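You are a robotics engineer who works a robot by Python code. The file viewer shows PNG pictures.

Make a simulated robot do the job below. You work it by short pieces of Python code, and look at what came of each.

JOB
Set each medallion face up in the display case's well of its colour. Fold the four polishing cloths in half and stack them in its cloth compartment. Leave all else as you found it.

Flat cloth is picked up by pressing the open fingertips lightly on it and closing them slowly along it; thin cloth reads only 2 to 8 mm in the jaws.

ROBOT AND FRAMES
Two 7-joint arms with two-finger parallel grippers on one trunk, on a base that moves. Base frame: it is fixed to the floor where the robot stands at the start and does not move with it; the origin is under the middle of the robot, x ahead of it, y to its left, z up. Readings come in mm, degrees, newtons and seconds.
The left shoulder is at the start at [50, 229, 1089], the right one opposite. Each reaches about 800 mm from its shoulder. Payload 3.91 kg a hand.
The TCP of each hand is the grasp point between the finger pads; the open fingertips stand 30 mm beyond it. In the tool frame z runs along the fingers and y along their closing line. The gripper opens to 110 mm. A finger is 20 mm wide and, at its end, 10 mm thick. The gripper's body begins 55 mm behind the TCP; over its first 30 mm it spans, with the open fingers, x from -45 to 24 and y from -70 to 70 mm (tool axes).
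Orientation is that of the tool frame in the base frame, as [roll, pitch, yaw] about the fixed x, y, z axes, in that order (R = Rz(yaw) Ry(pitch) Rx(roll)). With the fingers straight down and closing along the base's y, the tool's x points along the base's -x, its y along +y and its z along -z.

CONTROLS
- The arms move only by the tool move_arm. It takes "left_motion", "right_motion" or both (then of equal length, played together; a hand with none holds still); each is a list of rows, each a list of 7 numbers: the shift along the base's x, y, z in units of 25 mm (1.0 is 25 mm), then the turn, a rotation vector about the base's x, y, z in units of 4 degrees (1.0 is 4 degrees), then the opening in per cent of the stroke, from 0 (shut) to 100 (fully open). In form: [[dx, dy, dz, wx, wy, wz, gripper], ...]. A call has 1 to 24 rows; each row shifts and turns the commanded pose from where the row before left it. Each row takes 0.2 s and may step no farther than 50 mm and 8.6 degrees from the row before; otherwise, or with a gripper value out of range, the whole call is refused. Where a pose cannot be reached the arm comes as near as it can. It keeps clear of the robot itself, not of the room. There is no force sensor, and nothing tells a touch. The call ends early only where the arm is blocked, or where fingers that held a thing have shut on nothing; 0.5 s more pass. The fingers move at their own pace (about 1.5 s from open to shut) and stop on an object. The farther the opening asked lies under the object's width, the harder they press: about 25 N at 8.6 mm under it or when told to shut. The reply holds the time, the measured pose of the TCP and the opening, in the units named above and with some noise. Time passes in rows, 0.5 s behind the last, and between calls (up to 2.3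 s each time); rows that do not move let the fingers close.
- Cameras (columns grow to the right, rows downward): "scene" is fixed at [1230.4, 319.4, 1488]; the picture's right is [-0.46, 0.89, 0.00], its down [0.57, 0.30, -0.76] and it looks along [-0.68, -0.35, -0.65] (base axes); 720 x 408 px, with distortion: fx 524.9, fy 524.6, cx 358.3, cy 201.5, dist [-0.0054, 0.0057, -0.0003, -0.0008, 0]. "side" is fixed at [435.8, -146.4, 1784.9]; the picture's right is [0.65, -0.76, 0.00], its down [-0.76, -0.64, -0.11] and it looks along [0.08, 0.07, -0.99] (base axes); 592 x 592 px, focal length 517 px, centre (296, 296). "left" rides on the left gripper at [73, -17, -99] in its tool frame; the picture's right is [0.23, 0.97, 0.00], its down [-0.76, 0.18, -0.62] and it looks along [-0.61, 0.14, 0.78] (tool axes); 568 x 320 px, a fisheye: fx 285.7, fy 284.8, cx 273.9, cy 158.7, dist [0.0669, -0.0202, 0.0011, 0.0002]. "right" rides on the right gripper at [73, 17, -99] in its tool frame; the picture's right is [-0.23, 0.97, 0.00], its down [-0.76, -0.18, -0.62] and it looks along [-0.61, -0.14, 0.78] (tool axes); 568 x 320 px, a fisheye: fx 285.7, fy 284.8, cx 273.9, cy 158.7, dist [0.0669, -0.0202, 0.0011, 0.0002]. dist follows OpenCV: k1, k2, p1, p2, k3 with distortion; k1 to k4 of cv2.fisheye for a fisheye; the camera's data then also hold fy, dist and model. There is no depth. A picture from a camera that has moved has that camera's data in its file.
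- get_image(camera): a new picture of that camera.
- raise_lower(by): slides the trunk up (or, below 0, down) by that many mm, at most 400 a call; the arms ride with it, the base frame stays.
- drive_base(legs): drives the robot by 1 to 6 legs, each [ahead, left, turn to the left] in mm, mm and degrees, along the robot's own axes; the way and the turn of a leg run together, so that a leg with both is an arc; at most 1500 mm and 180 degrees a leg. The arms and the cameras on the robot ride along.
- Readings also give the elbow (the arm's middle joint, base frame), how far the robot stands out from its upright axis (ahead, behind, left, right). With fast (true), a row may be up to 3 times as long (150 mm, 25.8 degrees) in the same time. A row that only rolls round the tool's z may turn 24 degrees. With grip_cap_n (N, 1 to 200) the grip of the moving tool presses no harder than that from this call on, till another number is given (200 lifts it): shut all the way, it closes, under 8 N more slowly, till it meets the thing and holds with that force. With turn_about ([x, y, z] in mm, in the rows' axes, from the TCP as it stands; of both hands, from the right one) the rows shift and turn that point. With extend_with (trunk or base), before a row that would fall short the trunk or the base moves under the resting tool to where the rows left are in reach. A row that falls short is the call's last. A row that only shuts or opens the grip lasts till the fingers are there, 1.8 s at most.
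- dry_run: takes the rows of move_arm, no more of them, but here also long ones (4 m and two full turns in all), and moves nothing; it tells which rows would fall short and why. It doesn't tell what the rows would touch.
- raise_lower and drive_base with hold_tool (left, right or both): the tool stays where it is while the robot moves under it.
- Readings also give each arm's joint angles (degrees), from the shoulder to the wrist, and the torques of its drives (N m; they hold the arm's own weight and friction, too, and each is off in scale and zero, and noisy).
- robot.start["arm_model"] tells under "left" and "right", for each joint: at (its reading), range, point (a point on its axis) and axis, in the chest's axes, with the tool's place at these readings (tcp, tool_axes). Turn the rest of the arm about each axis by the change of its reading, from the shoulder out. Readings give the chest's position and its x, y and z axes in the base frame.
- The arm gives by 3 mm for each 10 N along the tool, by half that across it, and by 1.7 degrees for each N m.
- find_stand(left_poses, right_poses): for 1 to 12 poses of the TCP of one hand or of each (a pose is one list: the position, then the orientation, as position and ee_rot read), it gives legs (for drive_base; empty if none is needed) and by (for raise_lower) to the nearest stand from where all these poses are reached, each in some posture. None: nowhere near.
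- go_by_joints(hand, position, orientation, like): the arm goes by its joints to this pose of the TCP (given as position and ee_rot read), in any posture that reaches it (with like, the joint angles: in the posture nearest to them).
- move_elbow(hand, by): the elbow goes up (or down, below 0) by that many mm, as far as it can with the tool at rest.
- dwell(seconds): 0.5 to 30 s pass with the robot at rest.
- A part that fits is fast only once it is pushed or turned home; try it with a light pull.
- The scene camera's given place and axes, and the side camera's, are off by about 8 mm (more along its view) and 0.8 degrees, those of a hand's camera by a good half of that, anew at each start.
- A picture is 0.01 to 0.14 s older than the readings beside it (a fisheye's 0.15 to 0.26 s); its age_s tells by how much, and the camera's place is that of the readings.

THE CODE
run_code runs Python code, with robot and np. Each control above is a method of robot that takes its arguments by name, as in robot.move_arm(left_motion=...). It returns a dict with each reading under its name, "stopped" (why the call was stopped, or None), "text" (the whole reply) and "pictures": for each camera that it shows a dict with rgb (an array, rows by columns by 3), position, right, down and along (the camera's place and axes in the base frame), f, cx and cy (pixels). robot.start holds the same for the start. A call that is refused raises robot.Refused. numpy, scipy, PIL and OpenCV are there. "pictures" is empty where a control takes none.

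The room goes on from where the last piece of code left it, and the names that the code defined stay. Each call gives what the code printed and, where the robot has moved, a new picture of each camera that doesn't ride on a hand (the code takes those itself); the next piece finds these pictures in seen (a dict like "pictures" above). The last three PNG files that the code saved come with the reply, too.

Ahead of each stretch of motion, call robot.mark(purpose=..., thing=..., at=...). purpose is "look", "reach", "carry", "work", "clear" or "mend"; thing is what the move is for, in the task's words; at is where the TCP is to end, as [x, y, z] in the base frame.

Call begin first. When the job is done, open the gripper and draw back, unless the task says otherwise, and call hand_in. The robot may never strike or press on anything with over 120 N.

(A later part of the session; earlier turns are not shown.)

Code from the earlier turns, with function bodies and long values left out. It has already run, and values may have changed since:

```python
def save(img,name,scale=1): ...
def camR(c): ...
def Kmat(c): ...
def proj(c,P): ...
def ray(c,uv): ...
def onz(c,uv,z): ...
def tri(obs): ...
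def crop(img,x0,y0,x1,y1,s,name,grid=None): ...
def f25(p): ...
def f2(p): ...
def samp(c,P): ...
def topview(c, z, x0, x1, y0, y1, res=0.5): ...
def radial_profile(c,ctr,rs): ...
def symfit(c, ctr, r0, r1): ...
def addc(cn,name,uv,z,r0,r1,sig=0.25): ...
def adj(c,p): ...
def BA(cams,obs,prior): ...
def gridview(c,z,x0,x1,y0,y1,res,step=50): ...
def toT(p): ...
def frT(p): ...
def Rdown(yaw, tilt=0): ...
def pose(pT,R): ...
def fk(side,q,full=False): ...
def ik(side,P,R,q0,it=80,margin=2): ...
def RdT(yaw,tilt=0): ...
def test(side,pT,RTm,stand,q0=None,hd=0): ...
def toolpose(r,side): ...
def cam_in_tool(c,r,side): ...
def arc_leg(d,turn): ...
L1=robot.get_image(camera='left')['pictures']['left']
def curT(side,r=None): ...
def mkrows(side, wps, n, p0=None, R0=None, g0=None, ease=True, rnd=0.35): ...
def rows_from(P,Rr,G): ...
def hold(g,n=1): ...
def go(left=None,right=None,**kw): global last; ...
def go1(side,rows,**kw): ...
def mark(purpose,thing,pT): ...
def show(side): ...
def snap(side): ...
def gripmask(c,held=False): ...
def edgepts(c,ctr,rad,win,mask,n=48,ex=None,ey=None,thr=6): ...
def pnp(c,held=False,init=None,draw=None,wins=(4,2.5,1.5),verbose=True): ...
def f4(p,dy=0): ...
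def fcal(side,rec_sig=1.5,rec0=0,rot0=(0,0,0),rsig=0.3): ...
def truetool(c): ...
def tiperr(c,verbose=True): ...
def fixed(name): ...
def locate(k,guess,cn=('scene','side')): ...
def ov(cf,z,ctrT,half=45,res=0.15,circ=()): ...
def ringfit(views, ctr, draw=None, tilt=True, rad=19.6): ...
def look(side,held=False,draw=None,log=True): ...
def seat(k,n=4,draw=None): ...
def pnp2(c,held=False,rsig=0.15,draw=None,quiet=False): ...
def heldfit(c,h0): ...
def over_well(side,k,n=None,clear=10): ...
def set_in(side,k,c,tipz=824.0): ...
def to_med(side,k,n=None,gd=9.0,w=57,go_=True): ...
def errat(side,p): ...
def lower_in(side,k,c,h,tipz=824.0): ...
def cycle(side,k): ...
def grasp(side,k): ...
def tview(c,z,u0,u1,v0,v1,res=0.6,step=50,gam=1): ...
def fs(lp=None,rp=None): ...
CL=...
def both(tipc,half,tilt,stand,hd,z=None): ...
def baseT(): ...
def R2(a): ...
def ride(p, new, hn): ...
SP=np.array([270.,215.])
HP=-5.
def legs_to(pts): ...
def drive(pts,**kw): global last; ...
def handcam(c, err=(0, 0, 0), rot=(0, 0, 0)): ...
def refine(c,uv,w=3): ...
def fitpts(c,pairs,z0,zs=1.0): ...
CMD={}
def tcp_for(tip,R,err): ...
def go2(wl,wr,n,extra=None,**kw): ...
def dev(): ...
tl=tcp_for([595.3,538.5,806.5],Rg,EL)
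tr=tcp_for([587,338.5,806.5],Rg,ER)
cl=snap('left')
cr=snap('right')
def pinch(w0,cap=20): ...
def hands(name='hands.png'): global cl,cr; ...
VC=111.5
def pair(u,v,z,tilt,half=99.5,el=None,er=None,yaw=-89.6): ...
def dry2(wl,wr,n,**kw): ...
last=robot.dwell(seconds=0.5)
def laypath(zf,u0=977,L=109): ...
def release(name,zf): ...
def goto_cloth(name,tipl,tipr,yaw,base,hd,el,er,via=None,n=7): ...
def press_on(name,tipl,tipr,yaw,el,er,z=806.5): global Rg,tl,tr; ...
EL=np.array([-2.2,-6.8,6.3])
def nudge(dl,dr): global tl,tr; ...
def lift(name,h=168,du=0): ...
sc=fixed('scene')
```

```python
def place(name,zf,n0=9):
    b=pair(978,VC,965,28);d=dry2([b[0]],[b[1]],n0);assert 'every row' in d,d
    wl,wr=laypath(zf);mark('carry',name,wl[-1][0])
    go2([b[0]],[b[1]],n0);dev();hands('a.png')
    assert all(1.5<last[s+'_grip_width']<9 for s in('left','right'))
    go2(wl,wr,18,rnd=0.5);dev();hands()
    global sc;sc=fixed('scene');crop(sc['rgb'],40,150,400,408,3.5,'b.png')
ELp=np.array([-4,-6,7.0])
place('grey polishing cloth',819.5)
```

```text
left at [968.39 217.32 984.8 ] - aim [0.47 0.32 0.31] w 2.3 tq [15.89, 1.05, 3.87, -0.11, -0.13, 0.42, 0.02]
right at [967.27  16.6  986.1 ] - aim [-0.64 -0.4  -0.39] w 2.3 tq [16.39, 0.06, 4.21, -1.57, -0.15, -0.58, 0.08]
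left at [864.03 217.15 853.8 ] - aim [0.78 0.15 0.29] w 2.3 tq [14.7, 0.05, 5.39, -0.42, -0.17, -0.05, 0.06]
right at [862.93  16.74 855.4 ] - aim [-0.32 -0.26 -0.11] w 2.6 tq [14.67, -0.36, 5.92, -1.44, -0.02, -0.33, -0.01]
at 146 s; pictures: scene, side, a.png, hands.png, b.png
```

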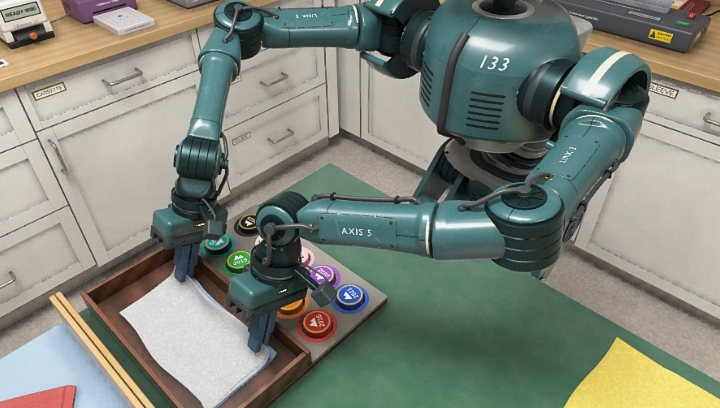

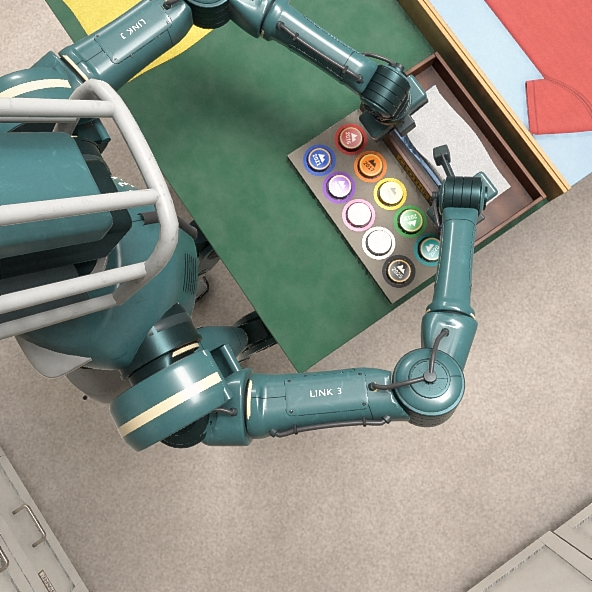

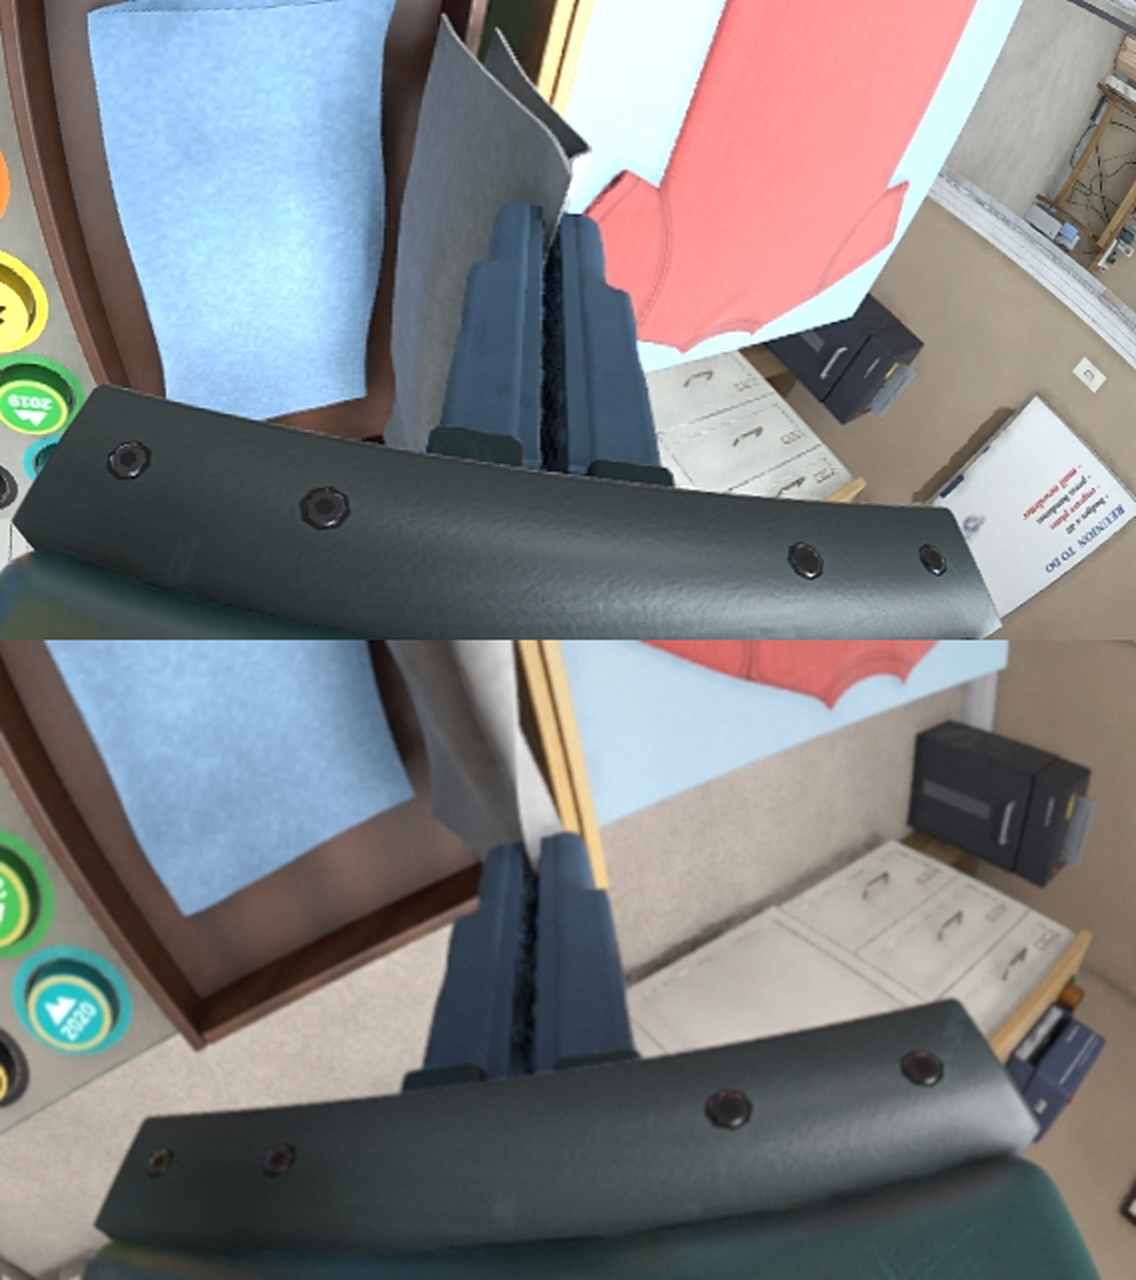

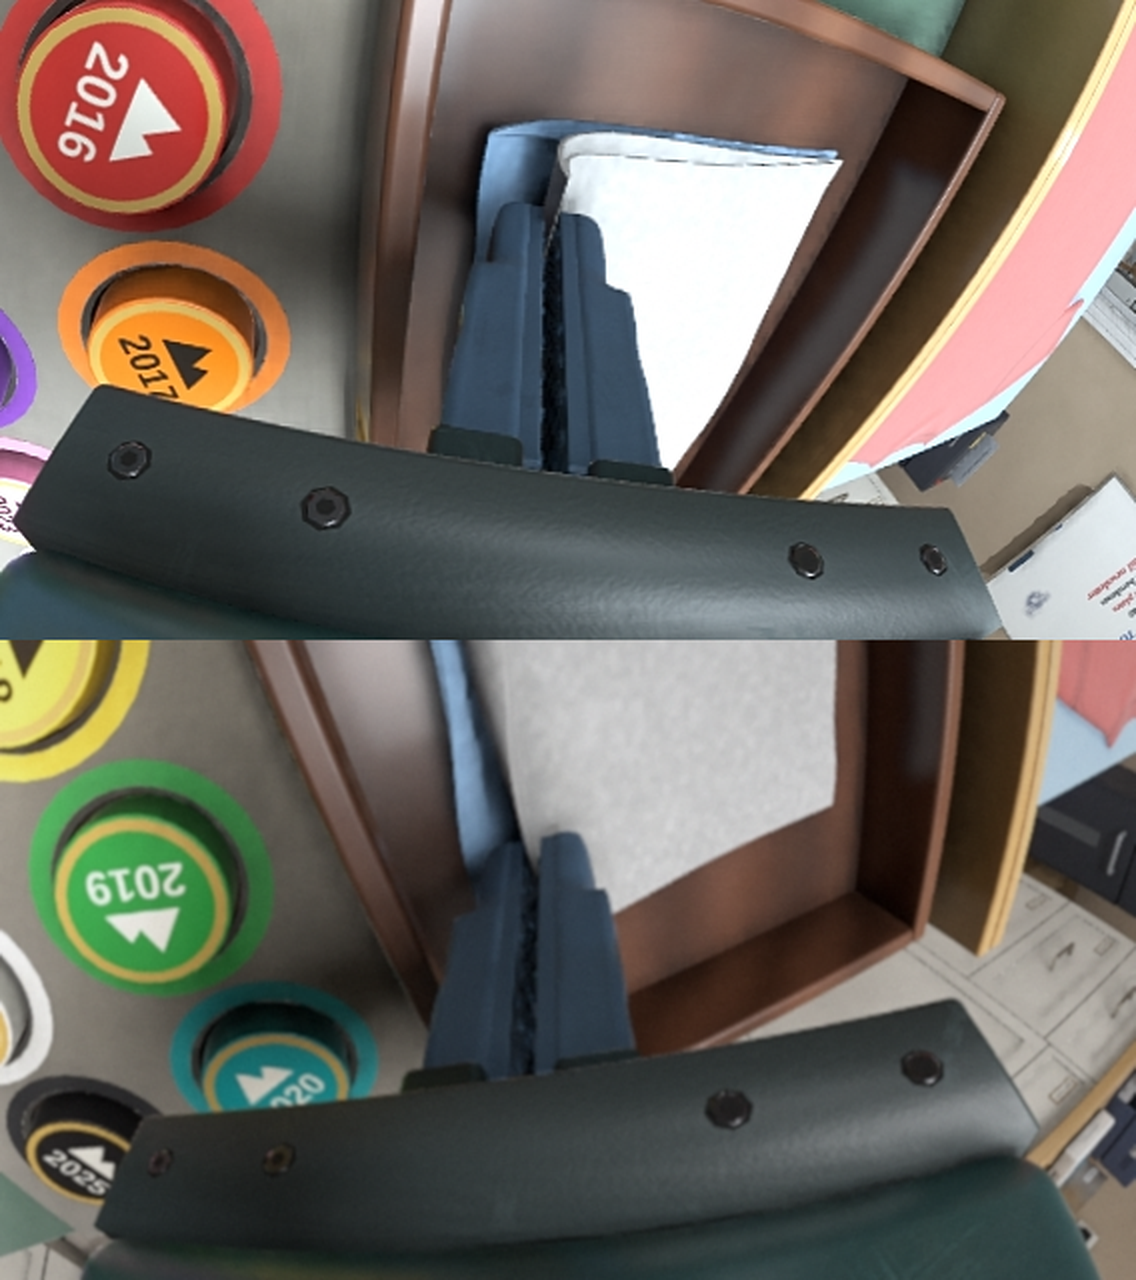

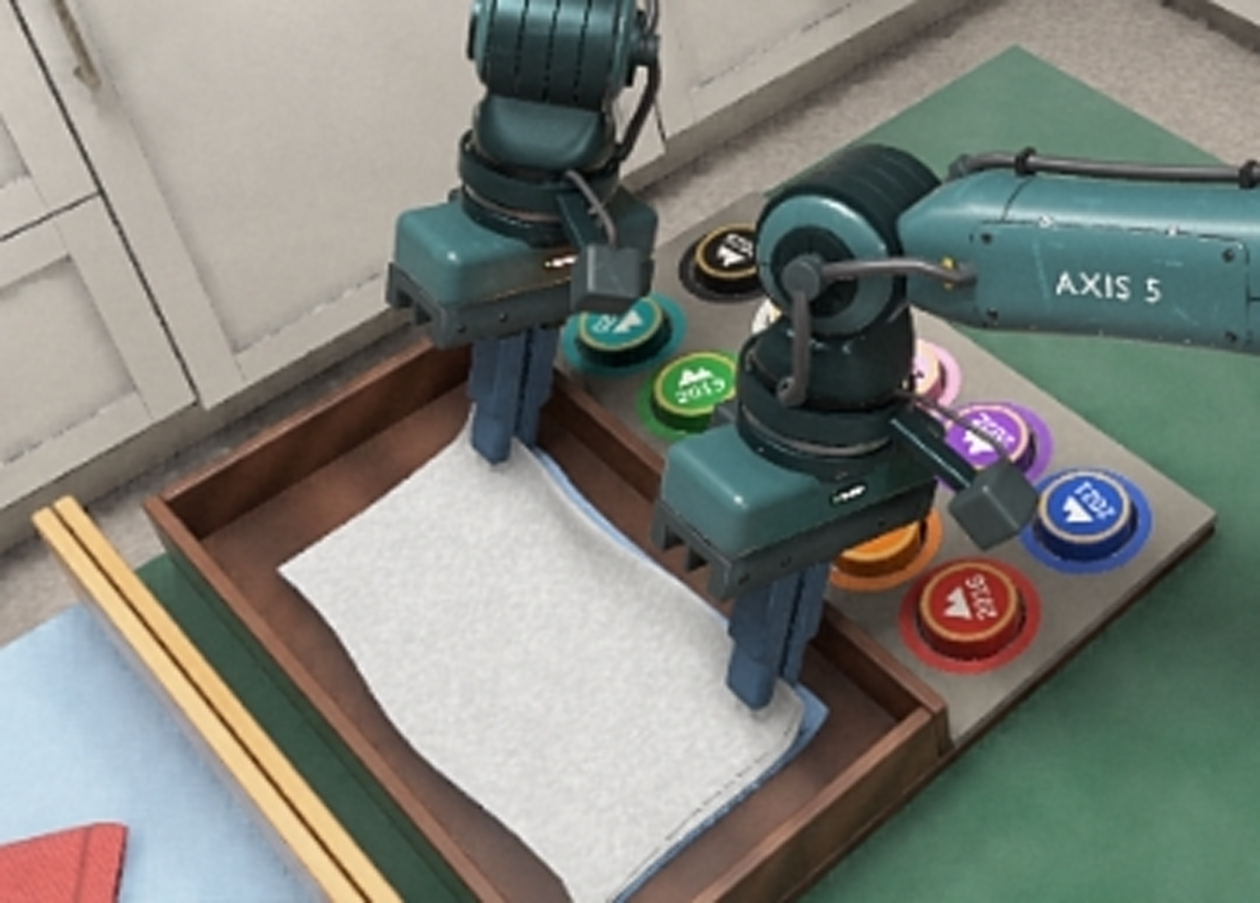

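```python
release('grey polishing cloth',819.5);hands('a.png')
goto_cloth('yellow polishing cloth',(590,817),(590,617),-89.6,(270,495),-5,np.array([-2,-7,5.8]),np.array([1.7,-3.3,5]),n=13)
hands()
sd=fixed('side');save(tview(sd,822,800,1030,-90,320,0.4,step=50),'b.png')
```

```text
left at [849.51 216.8  923.7 ] - aim [ 0.26 -0.2   0.19] w 48.8 tq [14.7, 1.49, 6.33, -1.3, -0.09, -0.05, -0.06]
right at [849.1   16.89 926.  ] - aim [-0.15 -0.11  0.49] w 46.5 tq [13.69, -1.42, 6.22, -1.91, -0.12, -0.31, 0.04]
every row is in reach [590.88 546.87 909.2 ] [588.16 343.15 910.  ]
legs [[-24.4, 277.7, -0.3]] stopped: None base (array([269.84, 492.68]), np.float64(-4.908738851256256)) t 154.8
left T [591.29 822.3  908.9 ] rot [  0.16  -0.16 -89.48] w 48.8 q [96.5, 93.0, -93.5, 134.5, 91.8, -92.3, -43.0] tq [4.66, -1.66, 4.81, -0.62, -0.01, -0.04, 0.01]
right T [587.5  618.46 909.9 ] rot [  0.16  -0.16 -89.68] w 46.5 q [106.6, -13.3, -100.8, 90.1, -73.6, 75.9, 4.6] tq [9.89, 2.5, 5.96, -1.52, 0.09, -0.17, 0.06]
at 155 s; pictures: scene, side, a.png, hands.png, b.png
```

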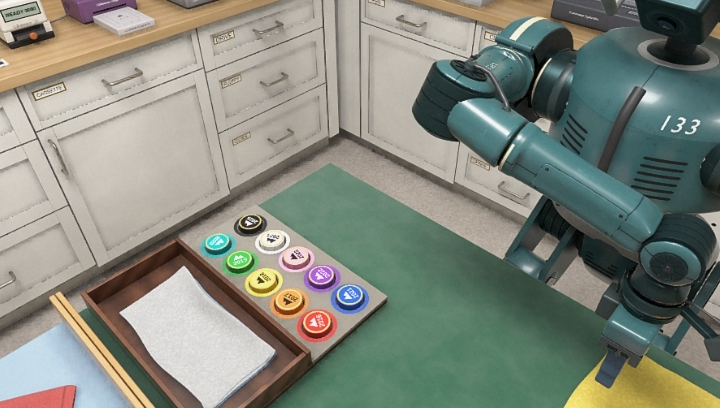

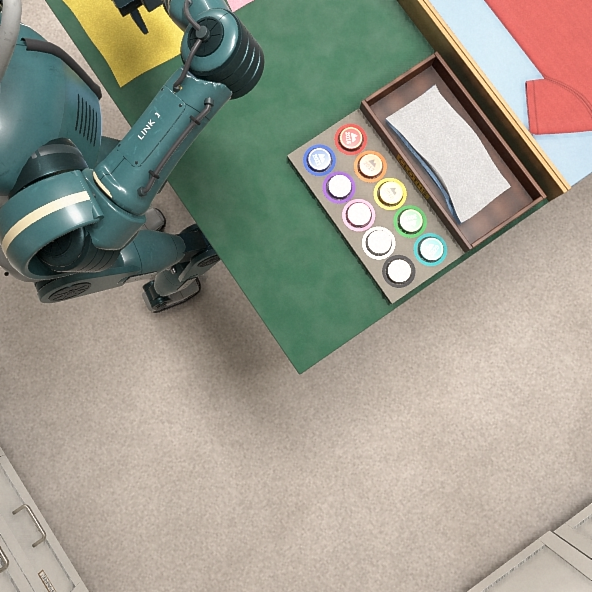

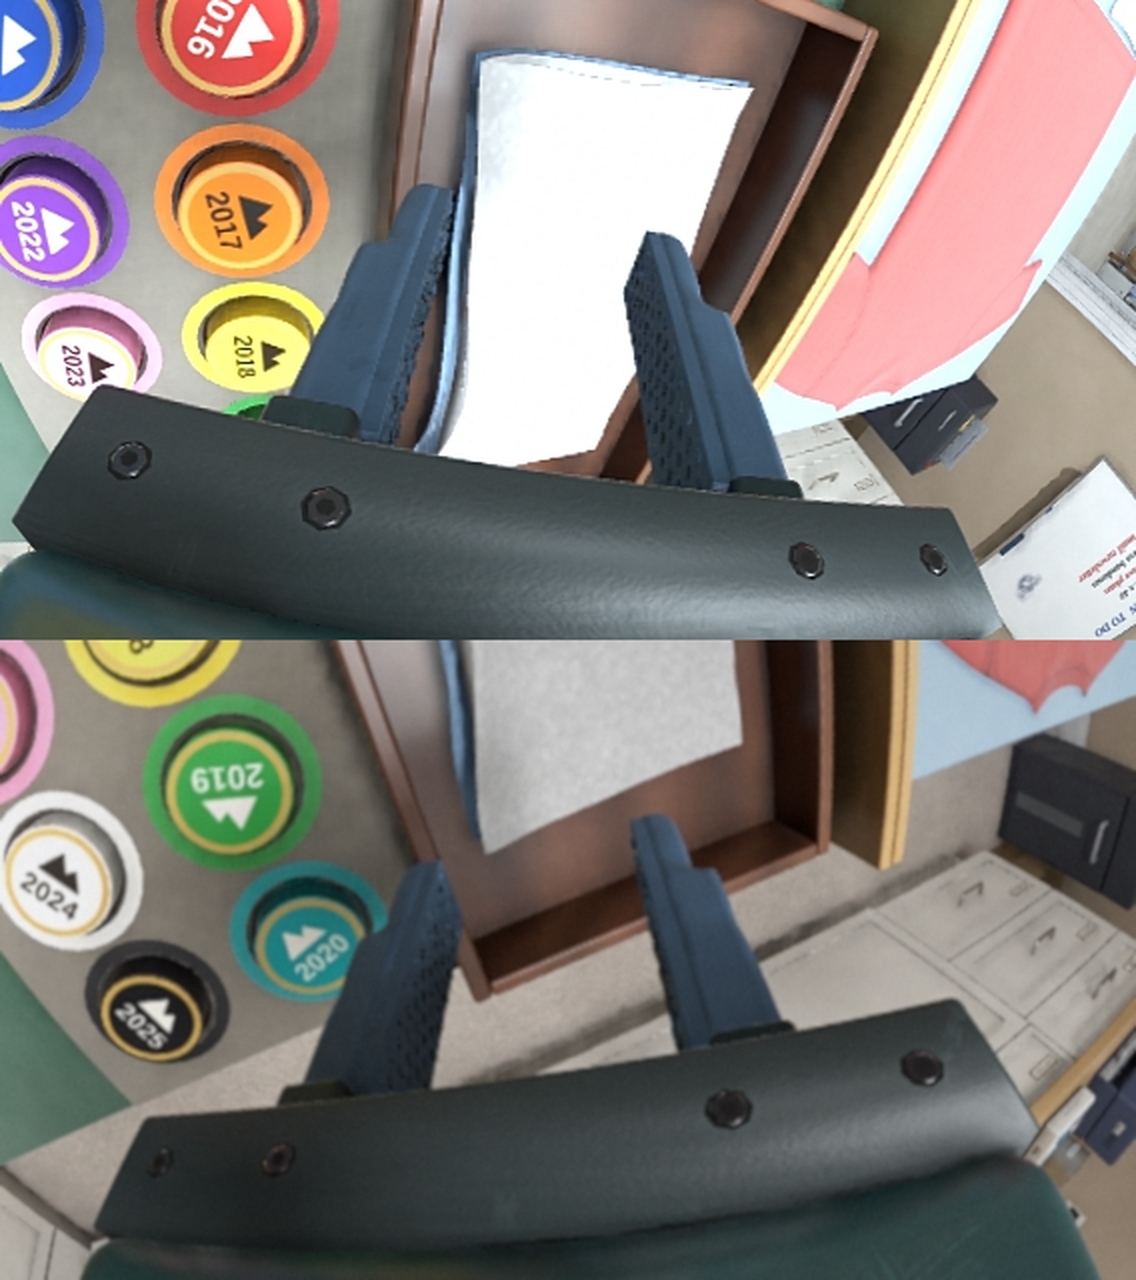

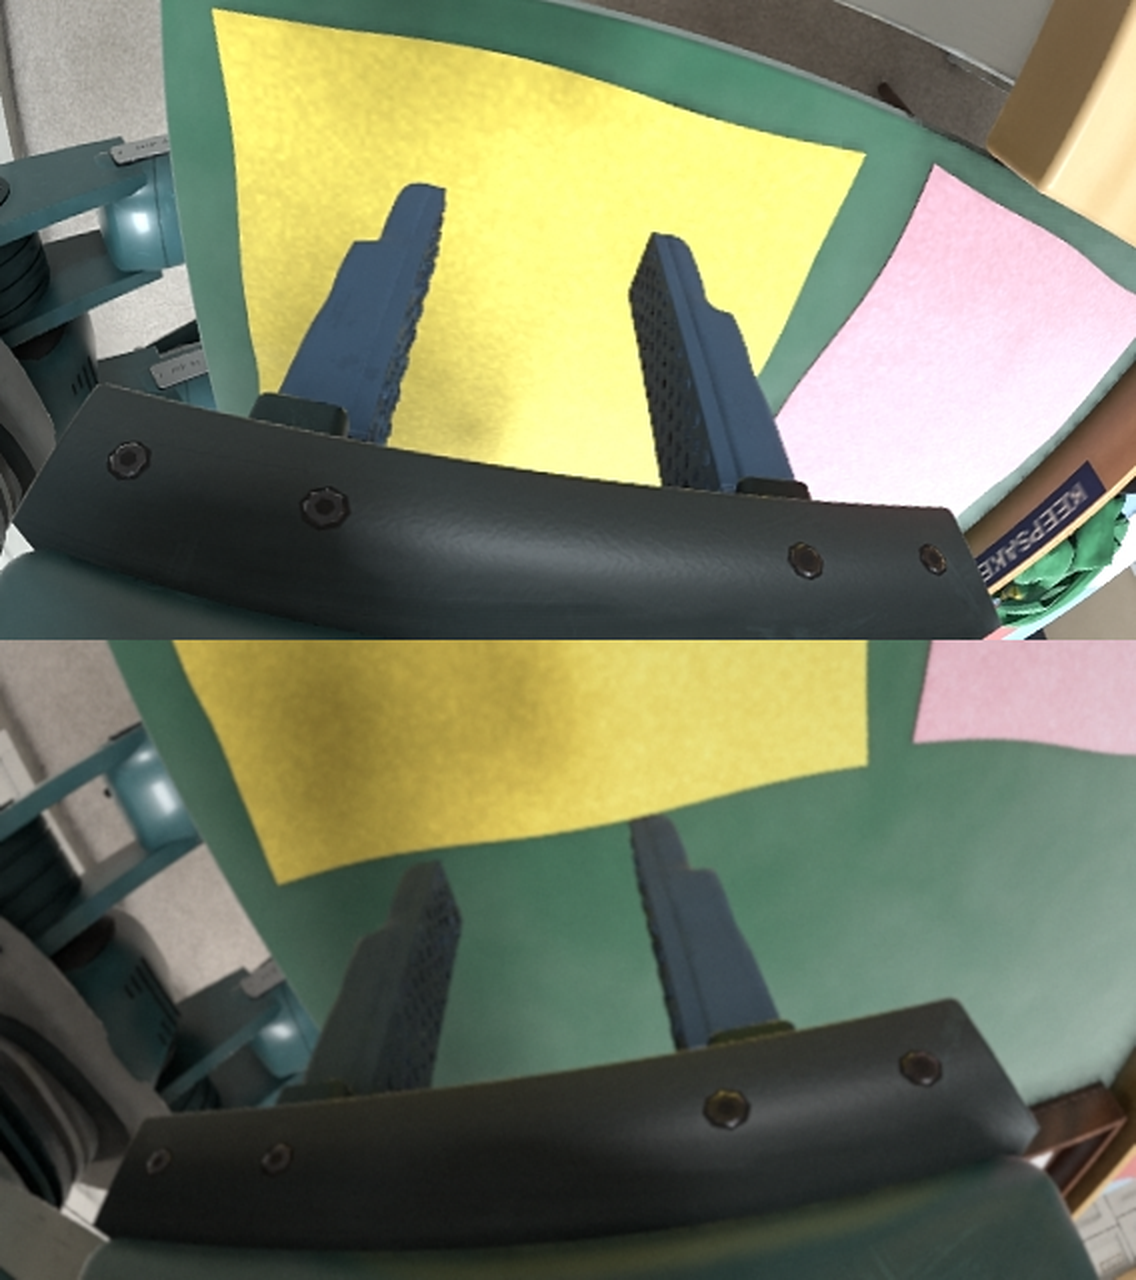

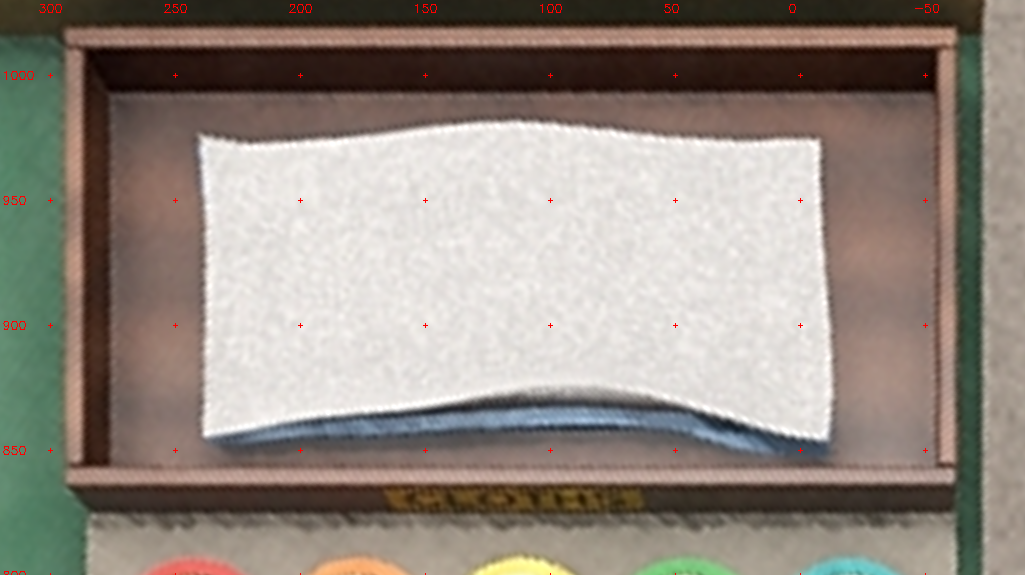

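```python
sc=fixed('scene')
save(np.vstack([tview(sc,822,820,1000,-90,320,0.4,step=50),tview(sd,822,820,1000,-90,320,0.4,step=50)]),'b.png')
xl=fitpts(cl,[(f2((213,9)),(463,842)),(f2((866,153)),CL['yellow'][2]),(f2((933,163)),CL['pink'][3])],5.8,1.5)
xr=fitpts(cr,[(f2((278,885-640)),CL['yellow'][0]),(f2((868,765-640)),CL['yellow'][1]),(f2((914,743-640)),CL['pink'][0])],5,1.5)
save(np.hstack([tview(cl['fit'],807.3,430,1040,560,900,0.6),tview(cr['fit'],807.3,430,1040,500,840,0.6)]),'a.png')
crop(sc['rgb'],100,250,300,408,6,'c.png')
```

```text
left err [-1.18 -7.68  6.07 -0.01 -0.07 -0.73] res [-0.05 -0.3   0.34 -0.61 -0.48  1.04]
right err [ 2.31 -4.92  4.87 -0.   -0.14 -0.65] res [-0.07 -0.41  0.04 -0.11 -0.01  0.52]
at 155 s; pictures: b.png, a.png, c.png
```

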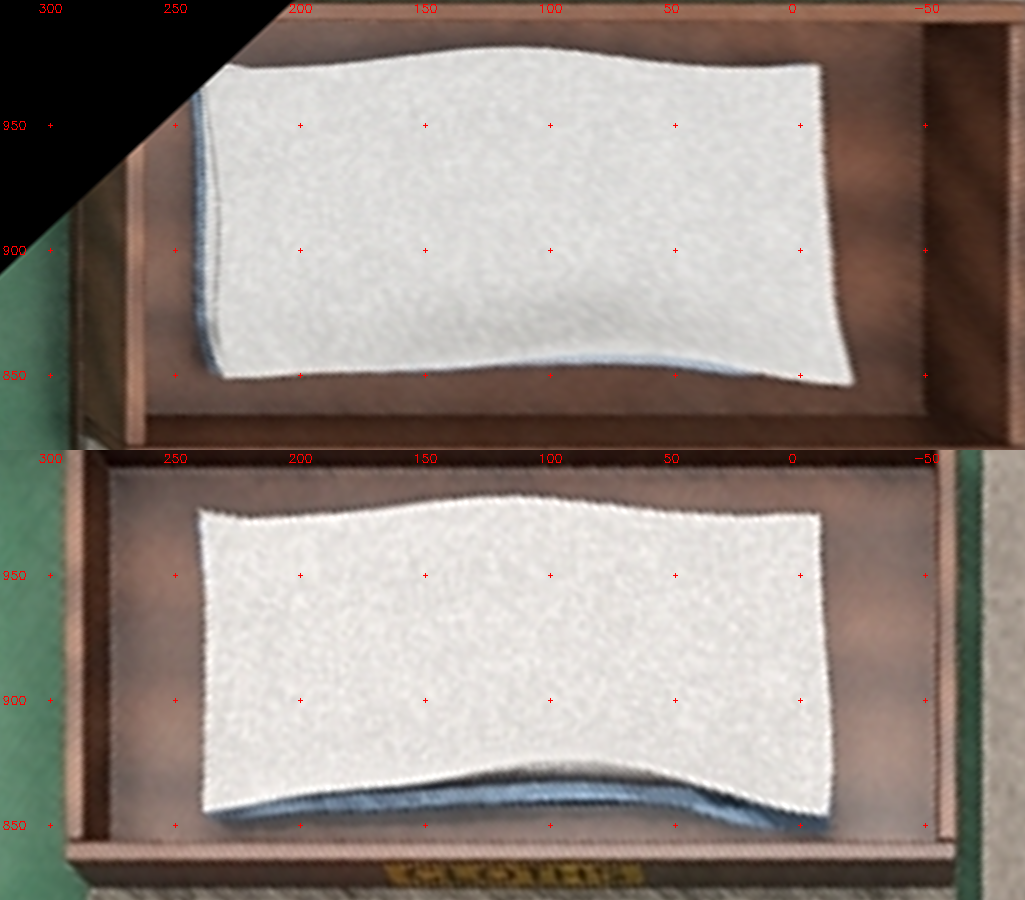

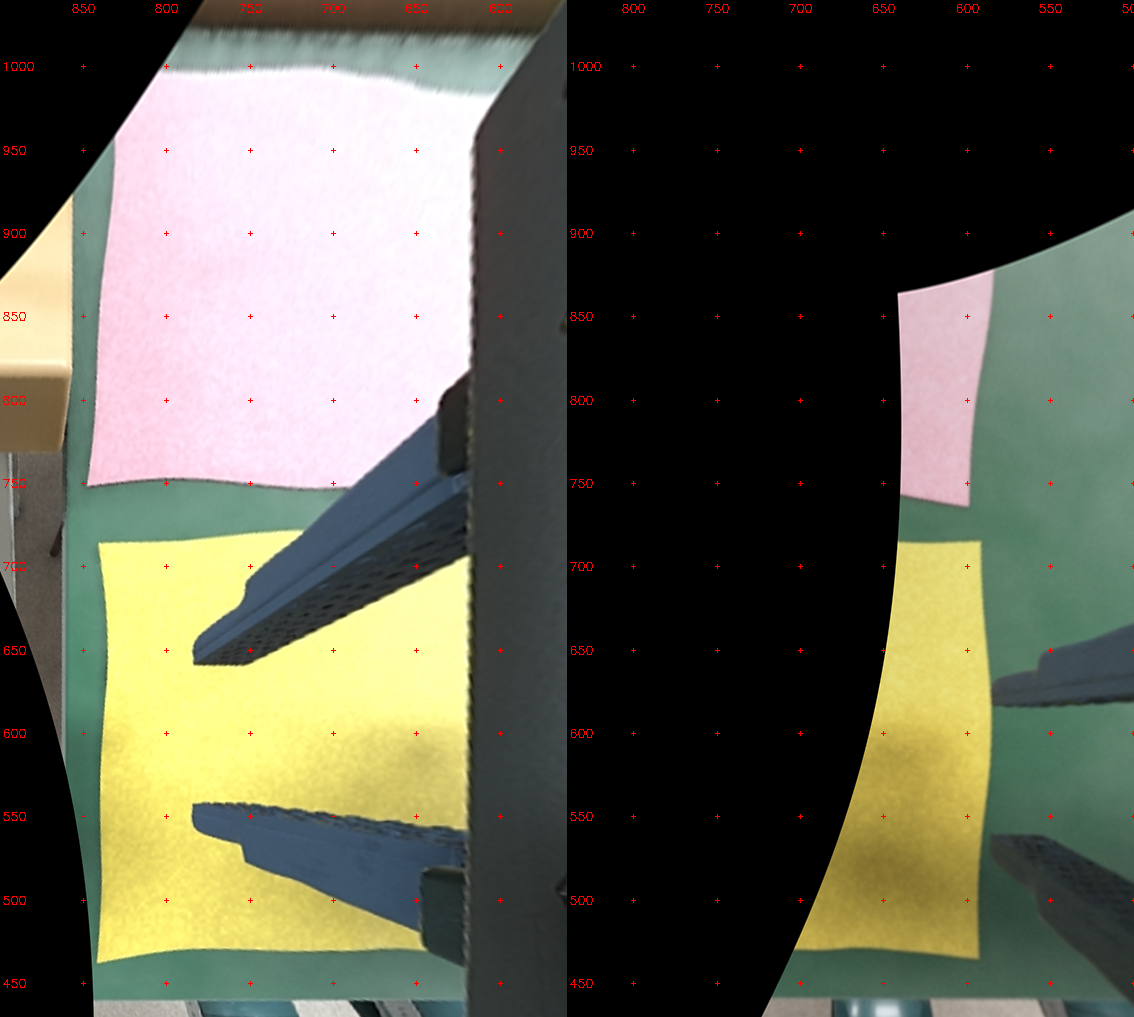

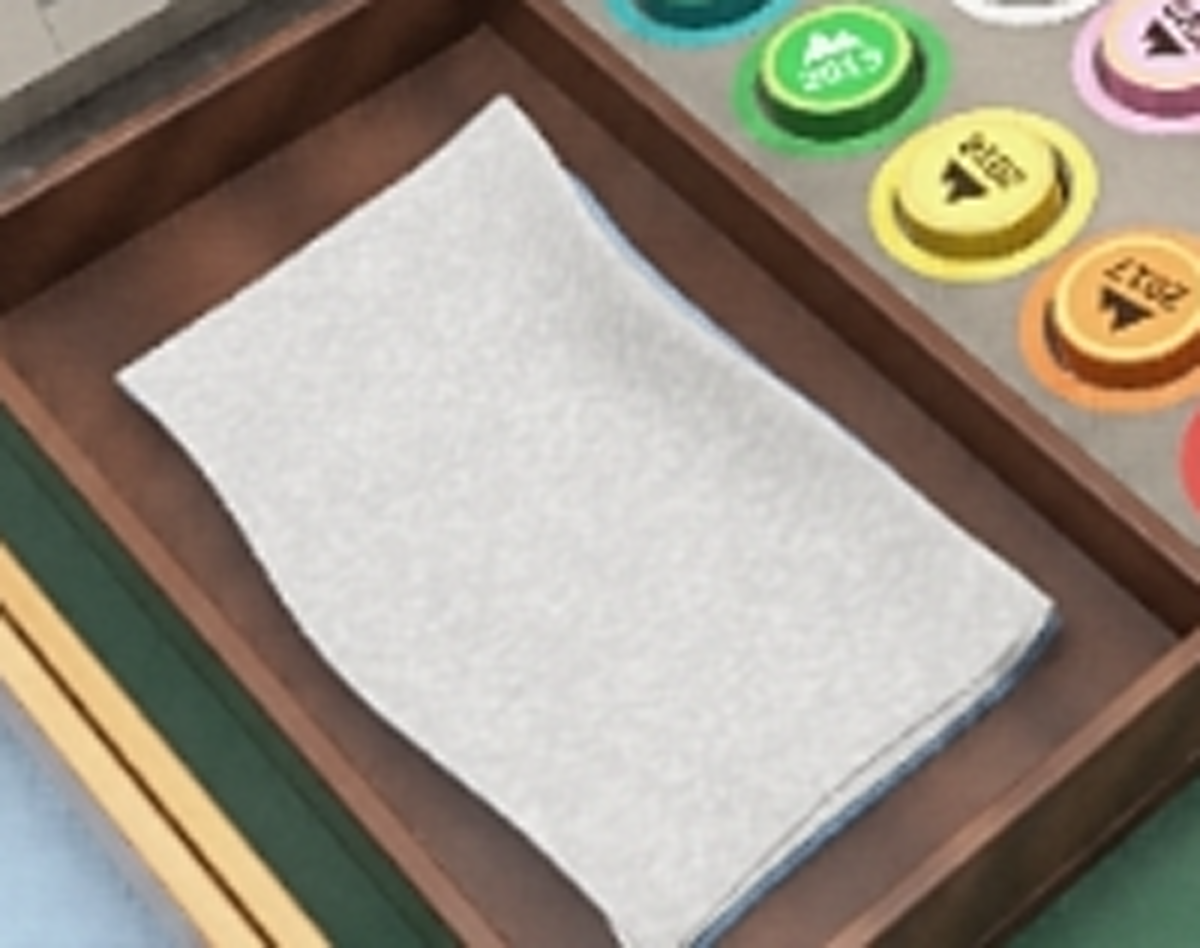

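```python
EL=np.array([-1.2,-7.7,5.9]);ER=np.array([2.3,-4.9,5.0])
press_on('yellow polishing cloth',(591,812.5),(591.5,612.5),-89.4,EL,ER)
```

```text
left at [592.64 820.39 831.6 ] - aim [0.44 0.19 1.  ] w 46.2 tq [4.19, 1.62, 4.22, 1.29, 0.17, 0.05, 0.08]
right at [588.63 617.73 832.9 ] - aim [-0.57  0.33  1.4 ] w 46.5 tq [9.17, 1.1, 5.16, -1.11, 0.07, -0.13, 0.02]
at 157 s; pictures: scene, side
```

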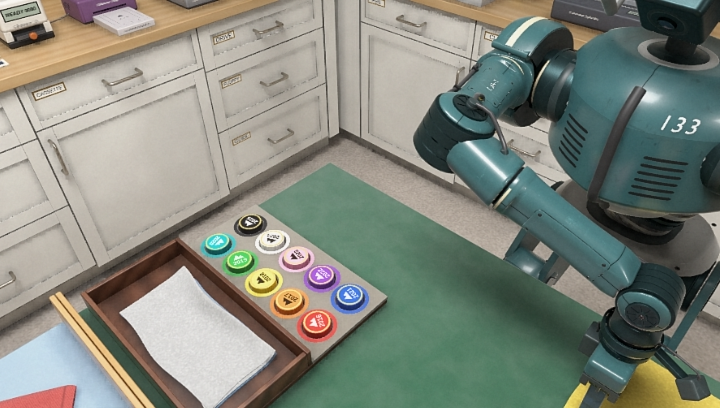

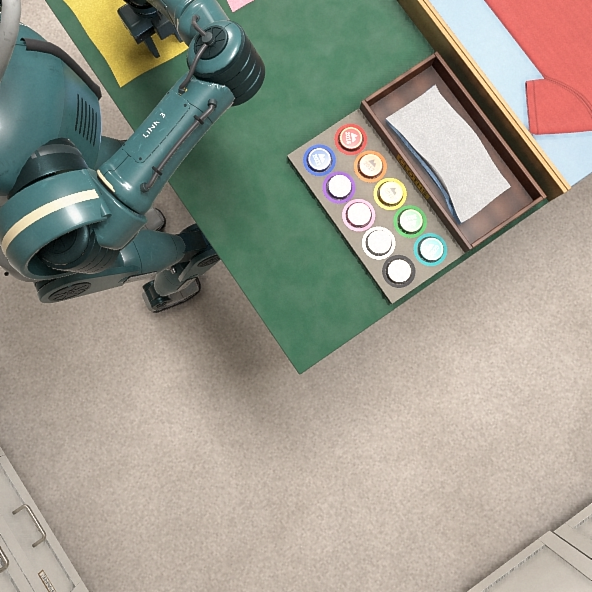

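```python
cY0=cl
mark('work','yellow polishing cloth',tl)
pinch(46);hands('b.png')
assert all(1.5<last[s+'_grip_width']<9 for s in('left','right'))
lift('yellow polishing cloth',h=165);cY1=cl
```

```text
took 4.199999999999989
left at [592.43 820.02 831.6 ] - aim [ 0.23 -0.18  1.  ] w 2.3 tq [3.12, 1.48, 4.12, 1.32, 0.06, 0.02, 0.15]
right at [589.28 618.01 832.7 ] - aim [0.08 0.61 1.2 ] w 2.6 tq [9.51, 0.68, 5.0, -0.72, 0.07, -0.27, 0.06]
left at [591.97 820.2  995.6 ] - aim [-0.23  0.   -0.  ] w 2.3 tq [4.11, -2.12, 4.9, -1.89, 0.02, -0.02, 0.03]
right at [589.53 618.6  996.6 ] - aim [0.33 1.2  0.1 ] w 2.6 tq [10.2, 3.2, 5.86, -1.9, 0.08, -0.07, 0.07]
at 164 s; pictures: scene, side, b.png, a.png
```

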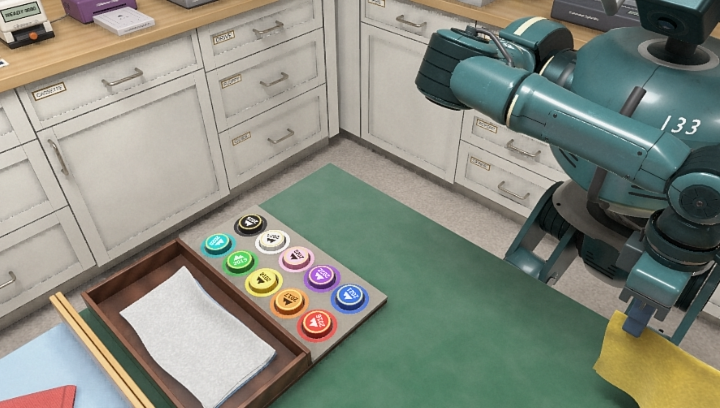

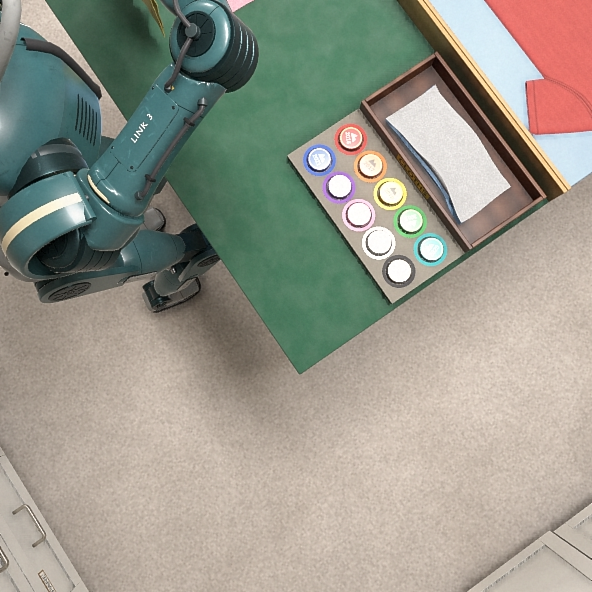

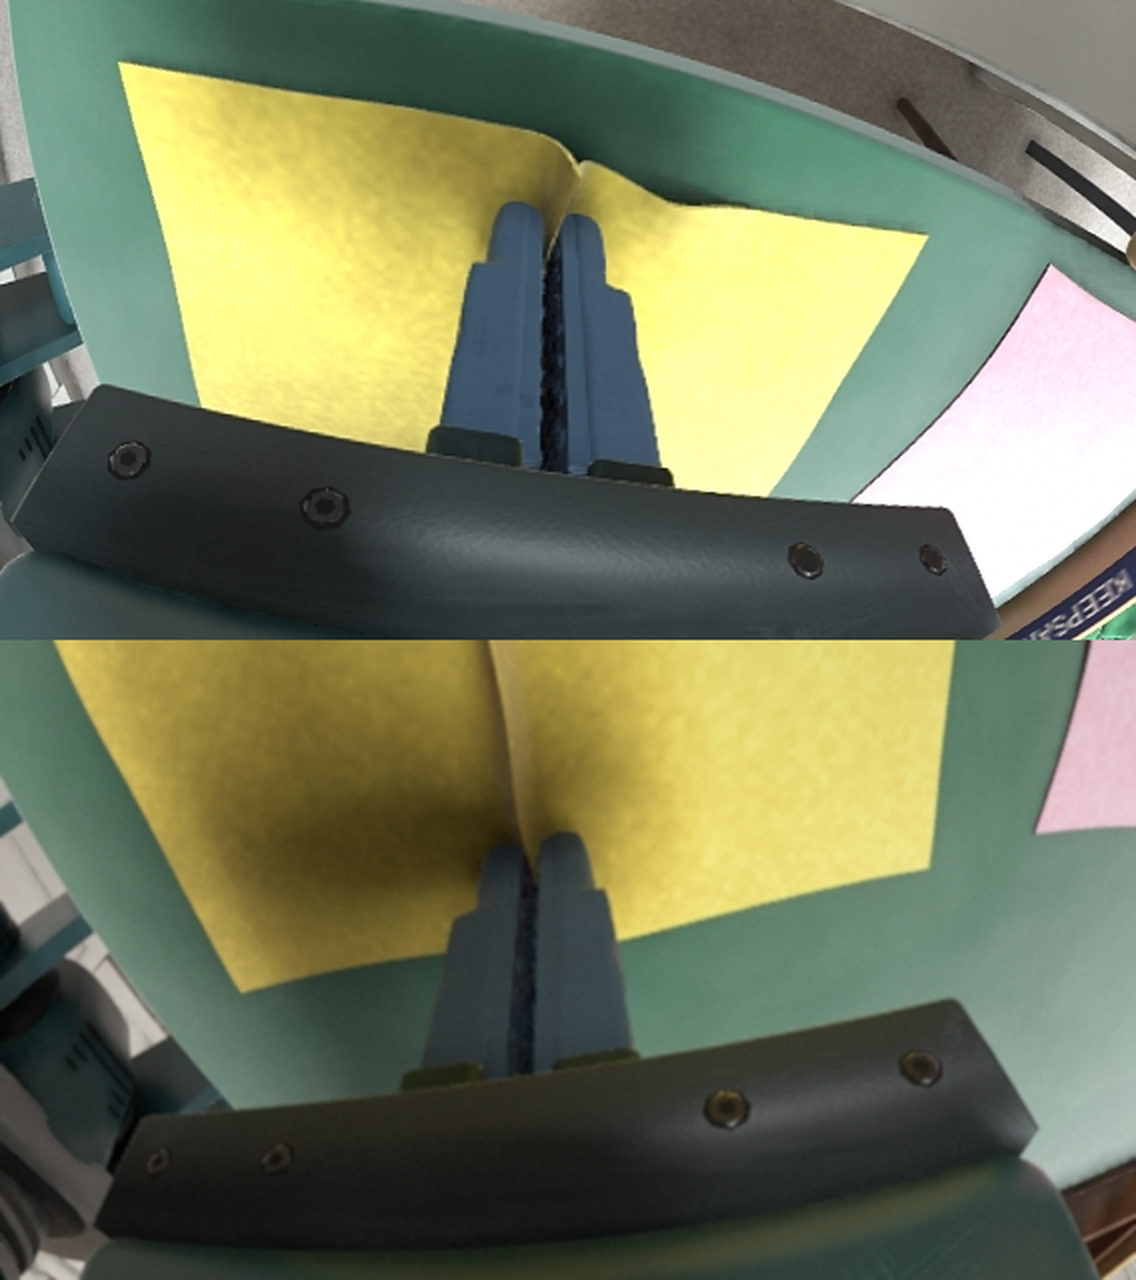

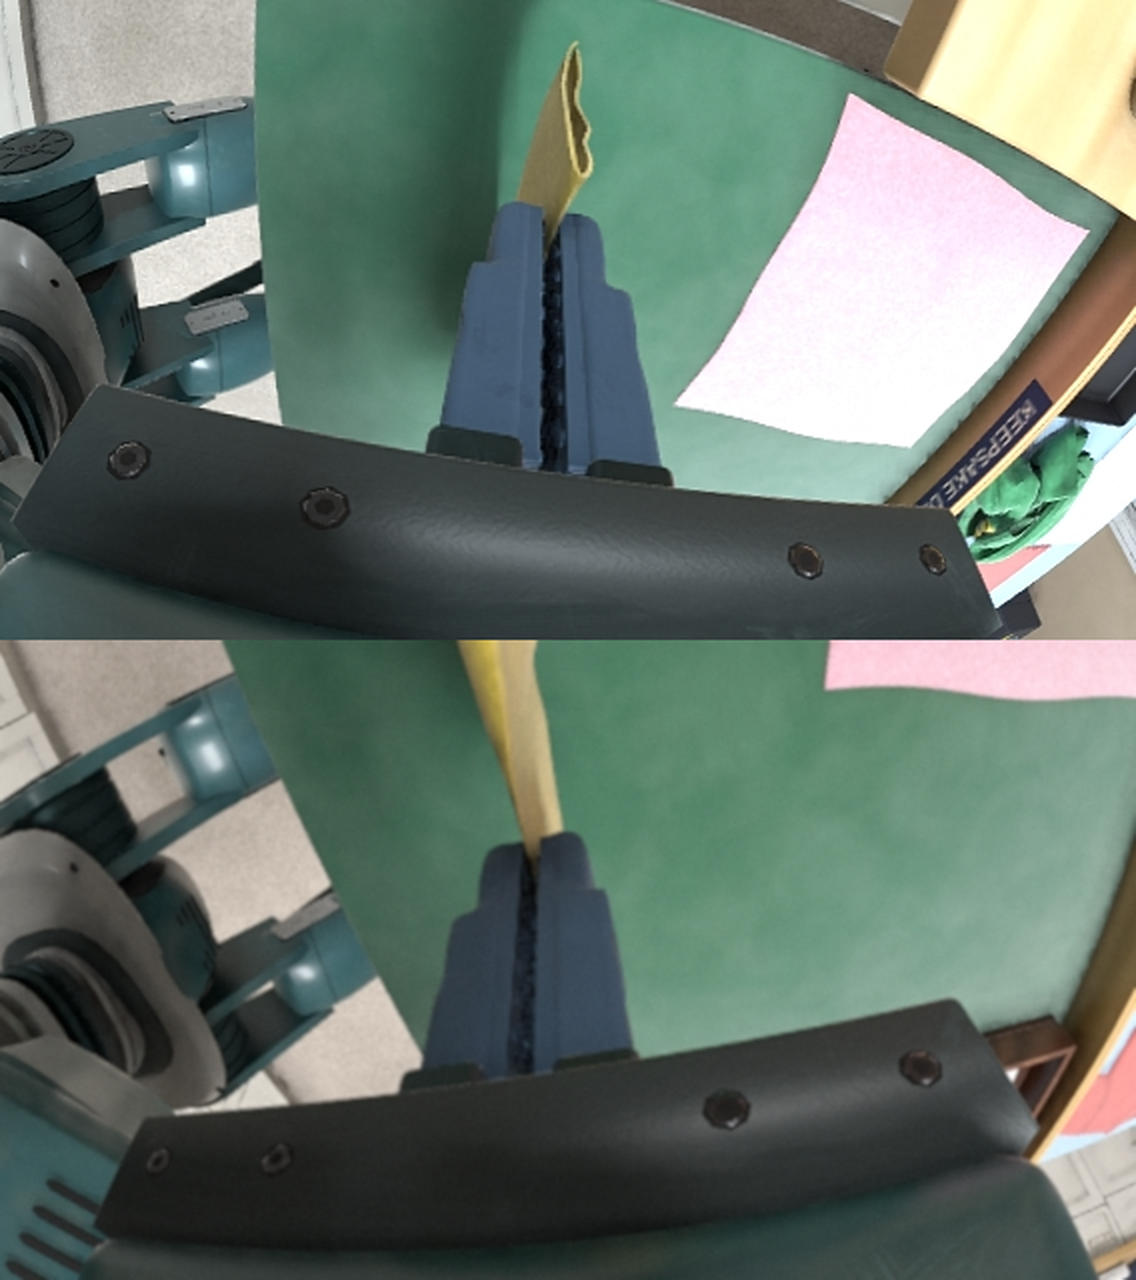

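```python
a=cY0['fit'];b=handcam(cY1,EL,(0,0,-0.6))
for n,p,q in(('top',(1041,191),(917,96)),('bottom',(989,147),(884,75))):
    P,e=tri([(a,f2(p)),(b,f2(q))]);print(n,toT(P),e)
P,e=tri([(a,f2((1041,191))),(b,f2((917,96))),(L1['fit'],f2((1093,336)))]);print(toT(P),e)
print('pink',toT(onz(b,[f2(p) for p in[(675,404),(909,447),(1090,231),(849,93)]],807.3)))
crop(L1['rgb'],440,130,568,320,6,'c.png',10)
mark('carry','yellow polishing cloth',pair(978,VC,965,28)[0][0])
drive([(SP,HP)]);CMD.clear();dev()
a_=pair(790,240,980,12);b_=pair(977,VC,967,28)
d=dry2([a_[0],b_[0]],[a_[1],b_[1]],18,rnd=0.5);assert 'every row' in d,d
go2([a_[0],b_[0]],[a_[1],b_[1]],18,rnd=0.5);dev();hands('a.png')
```

```text
top [743.79 866.54 868.15] [0.20408808215835472, 0.20408808215863117]
bottom [745.7  867.2  834.17] [0.3173901433897233, 0.3173901433899771]
[759.3  862.77 842.23] [10.282089040458901, 3.7939103866418176, 13.645348500706595]
pink [[ 736.84  603.39  807.3 ]
 [ 982.99  589.82  807.3 ]
 [1000.34  835.55  807.3 ]
 [ 747.72  848.48  807.3 ]]
legs [[24.1, -277.1, -0.1]] stopped: None base (array([269.07, 210.45]), np.float64(-5.164252783344364)) t 167.6
left at [593.08 536.   995.7 ] - aim None w 2.3 tq [5.03, -1.09, 4.74, -2.24, 0.03, -0.03, -0.05]
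right at [589.08 334.07 996.6 ] - aim None w 2.6 tq [10.01, 2.75, 5.77, -2.32, 0.07, 0.02, 0.03]
left at [966.63 215.8  986.3 ] - aim [-0.29 -1.2  -0.19] w 2.3 tq [16.15, 1.53, 3.85, -0.2, -0.23, 0.41, 0.05]
right at [967.47  16.65 988.4 ] - aim [ 0.55 -0.35 -0.09] w 2.6 tq [17.17, -0.31, 4.35, -0.97, -0.12, -0.54, 0.08]
at 173 s; pictures: scene, side, c.png, a.png
```

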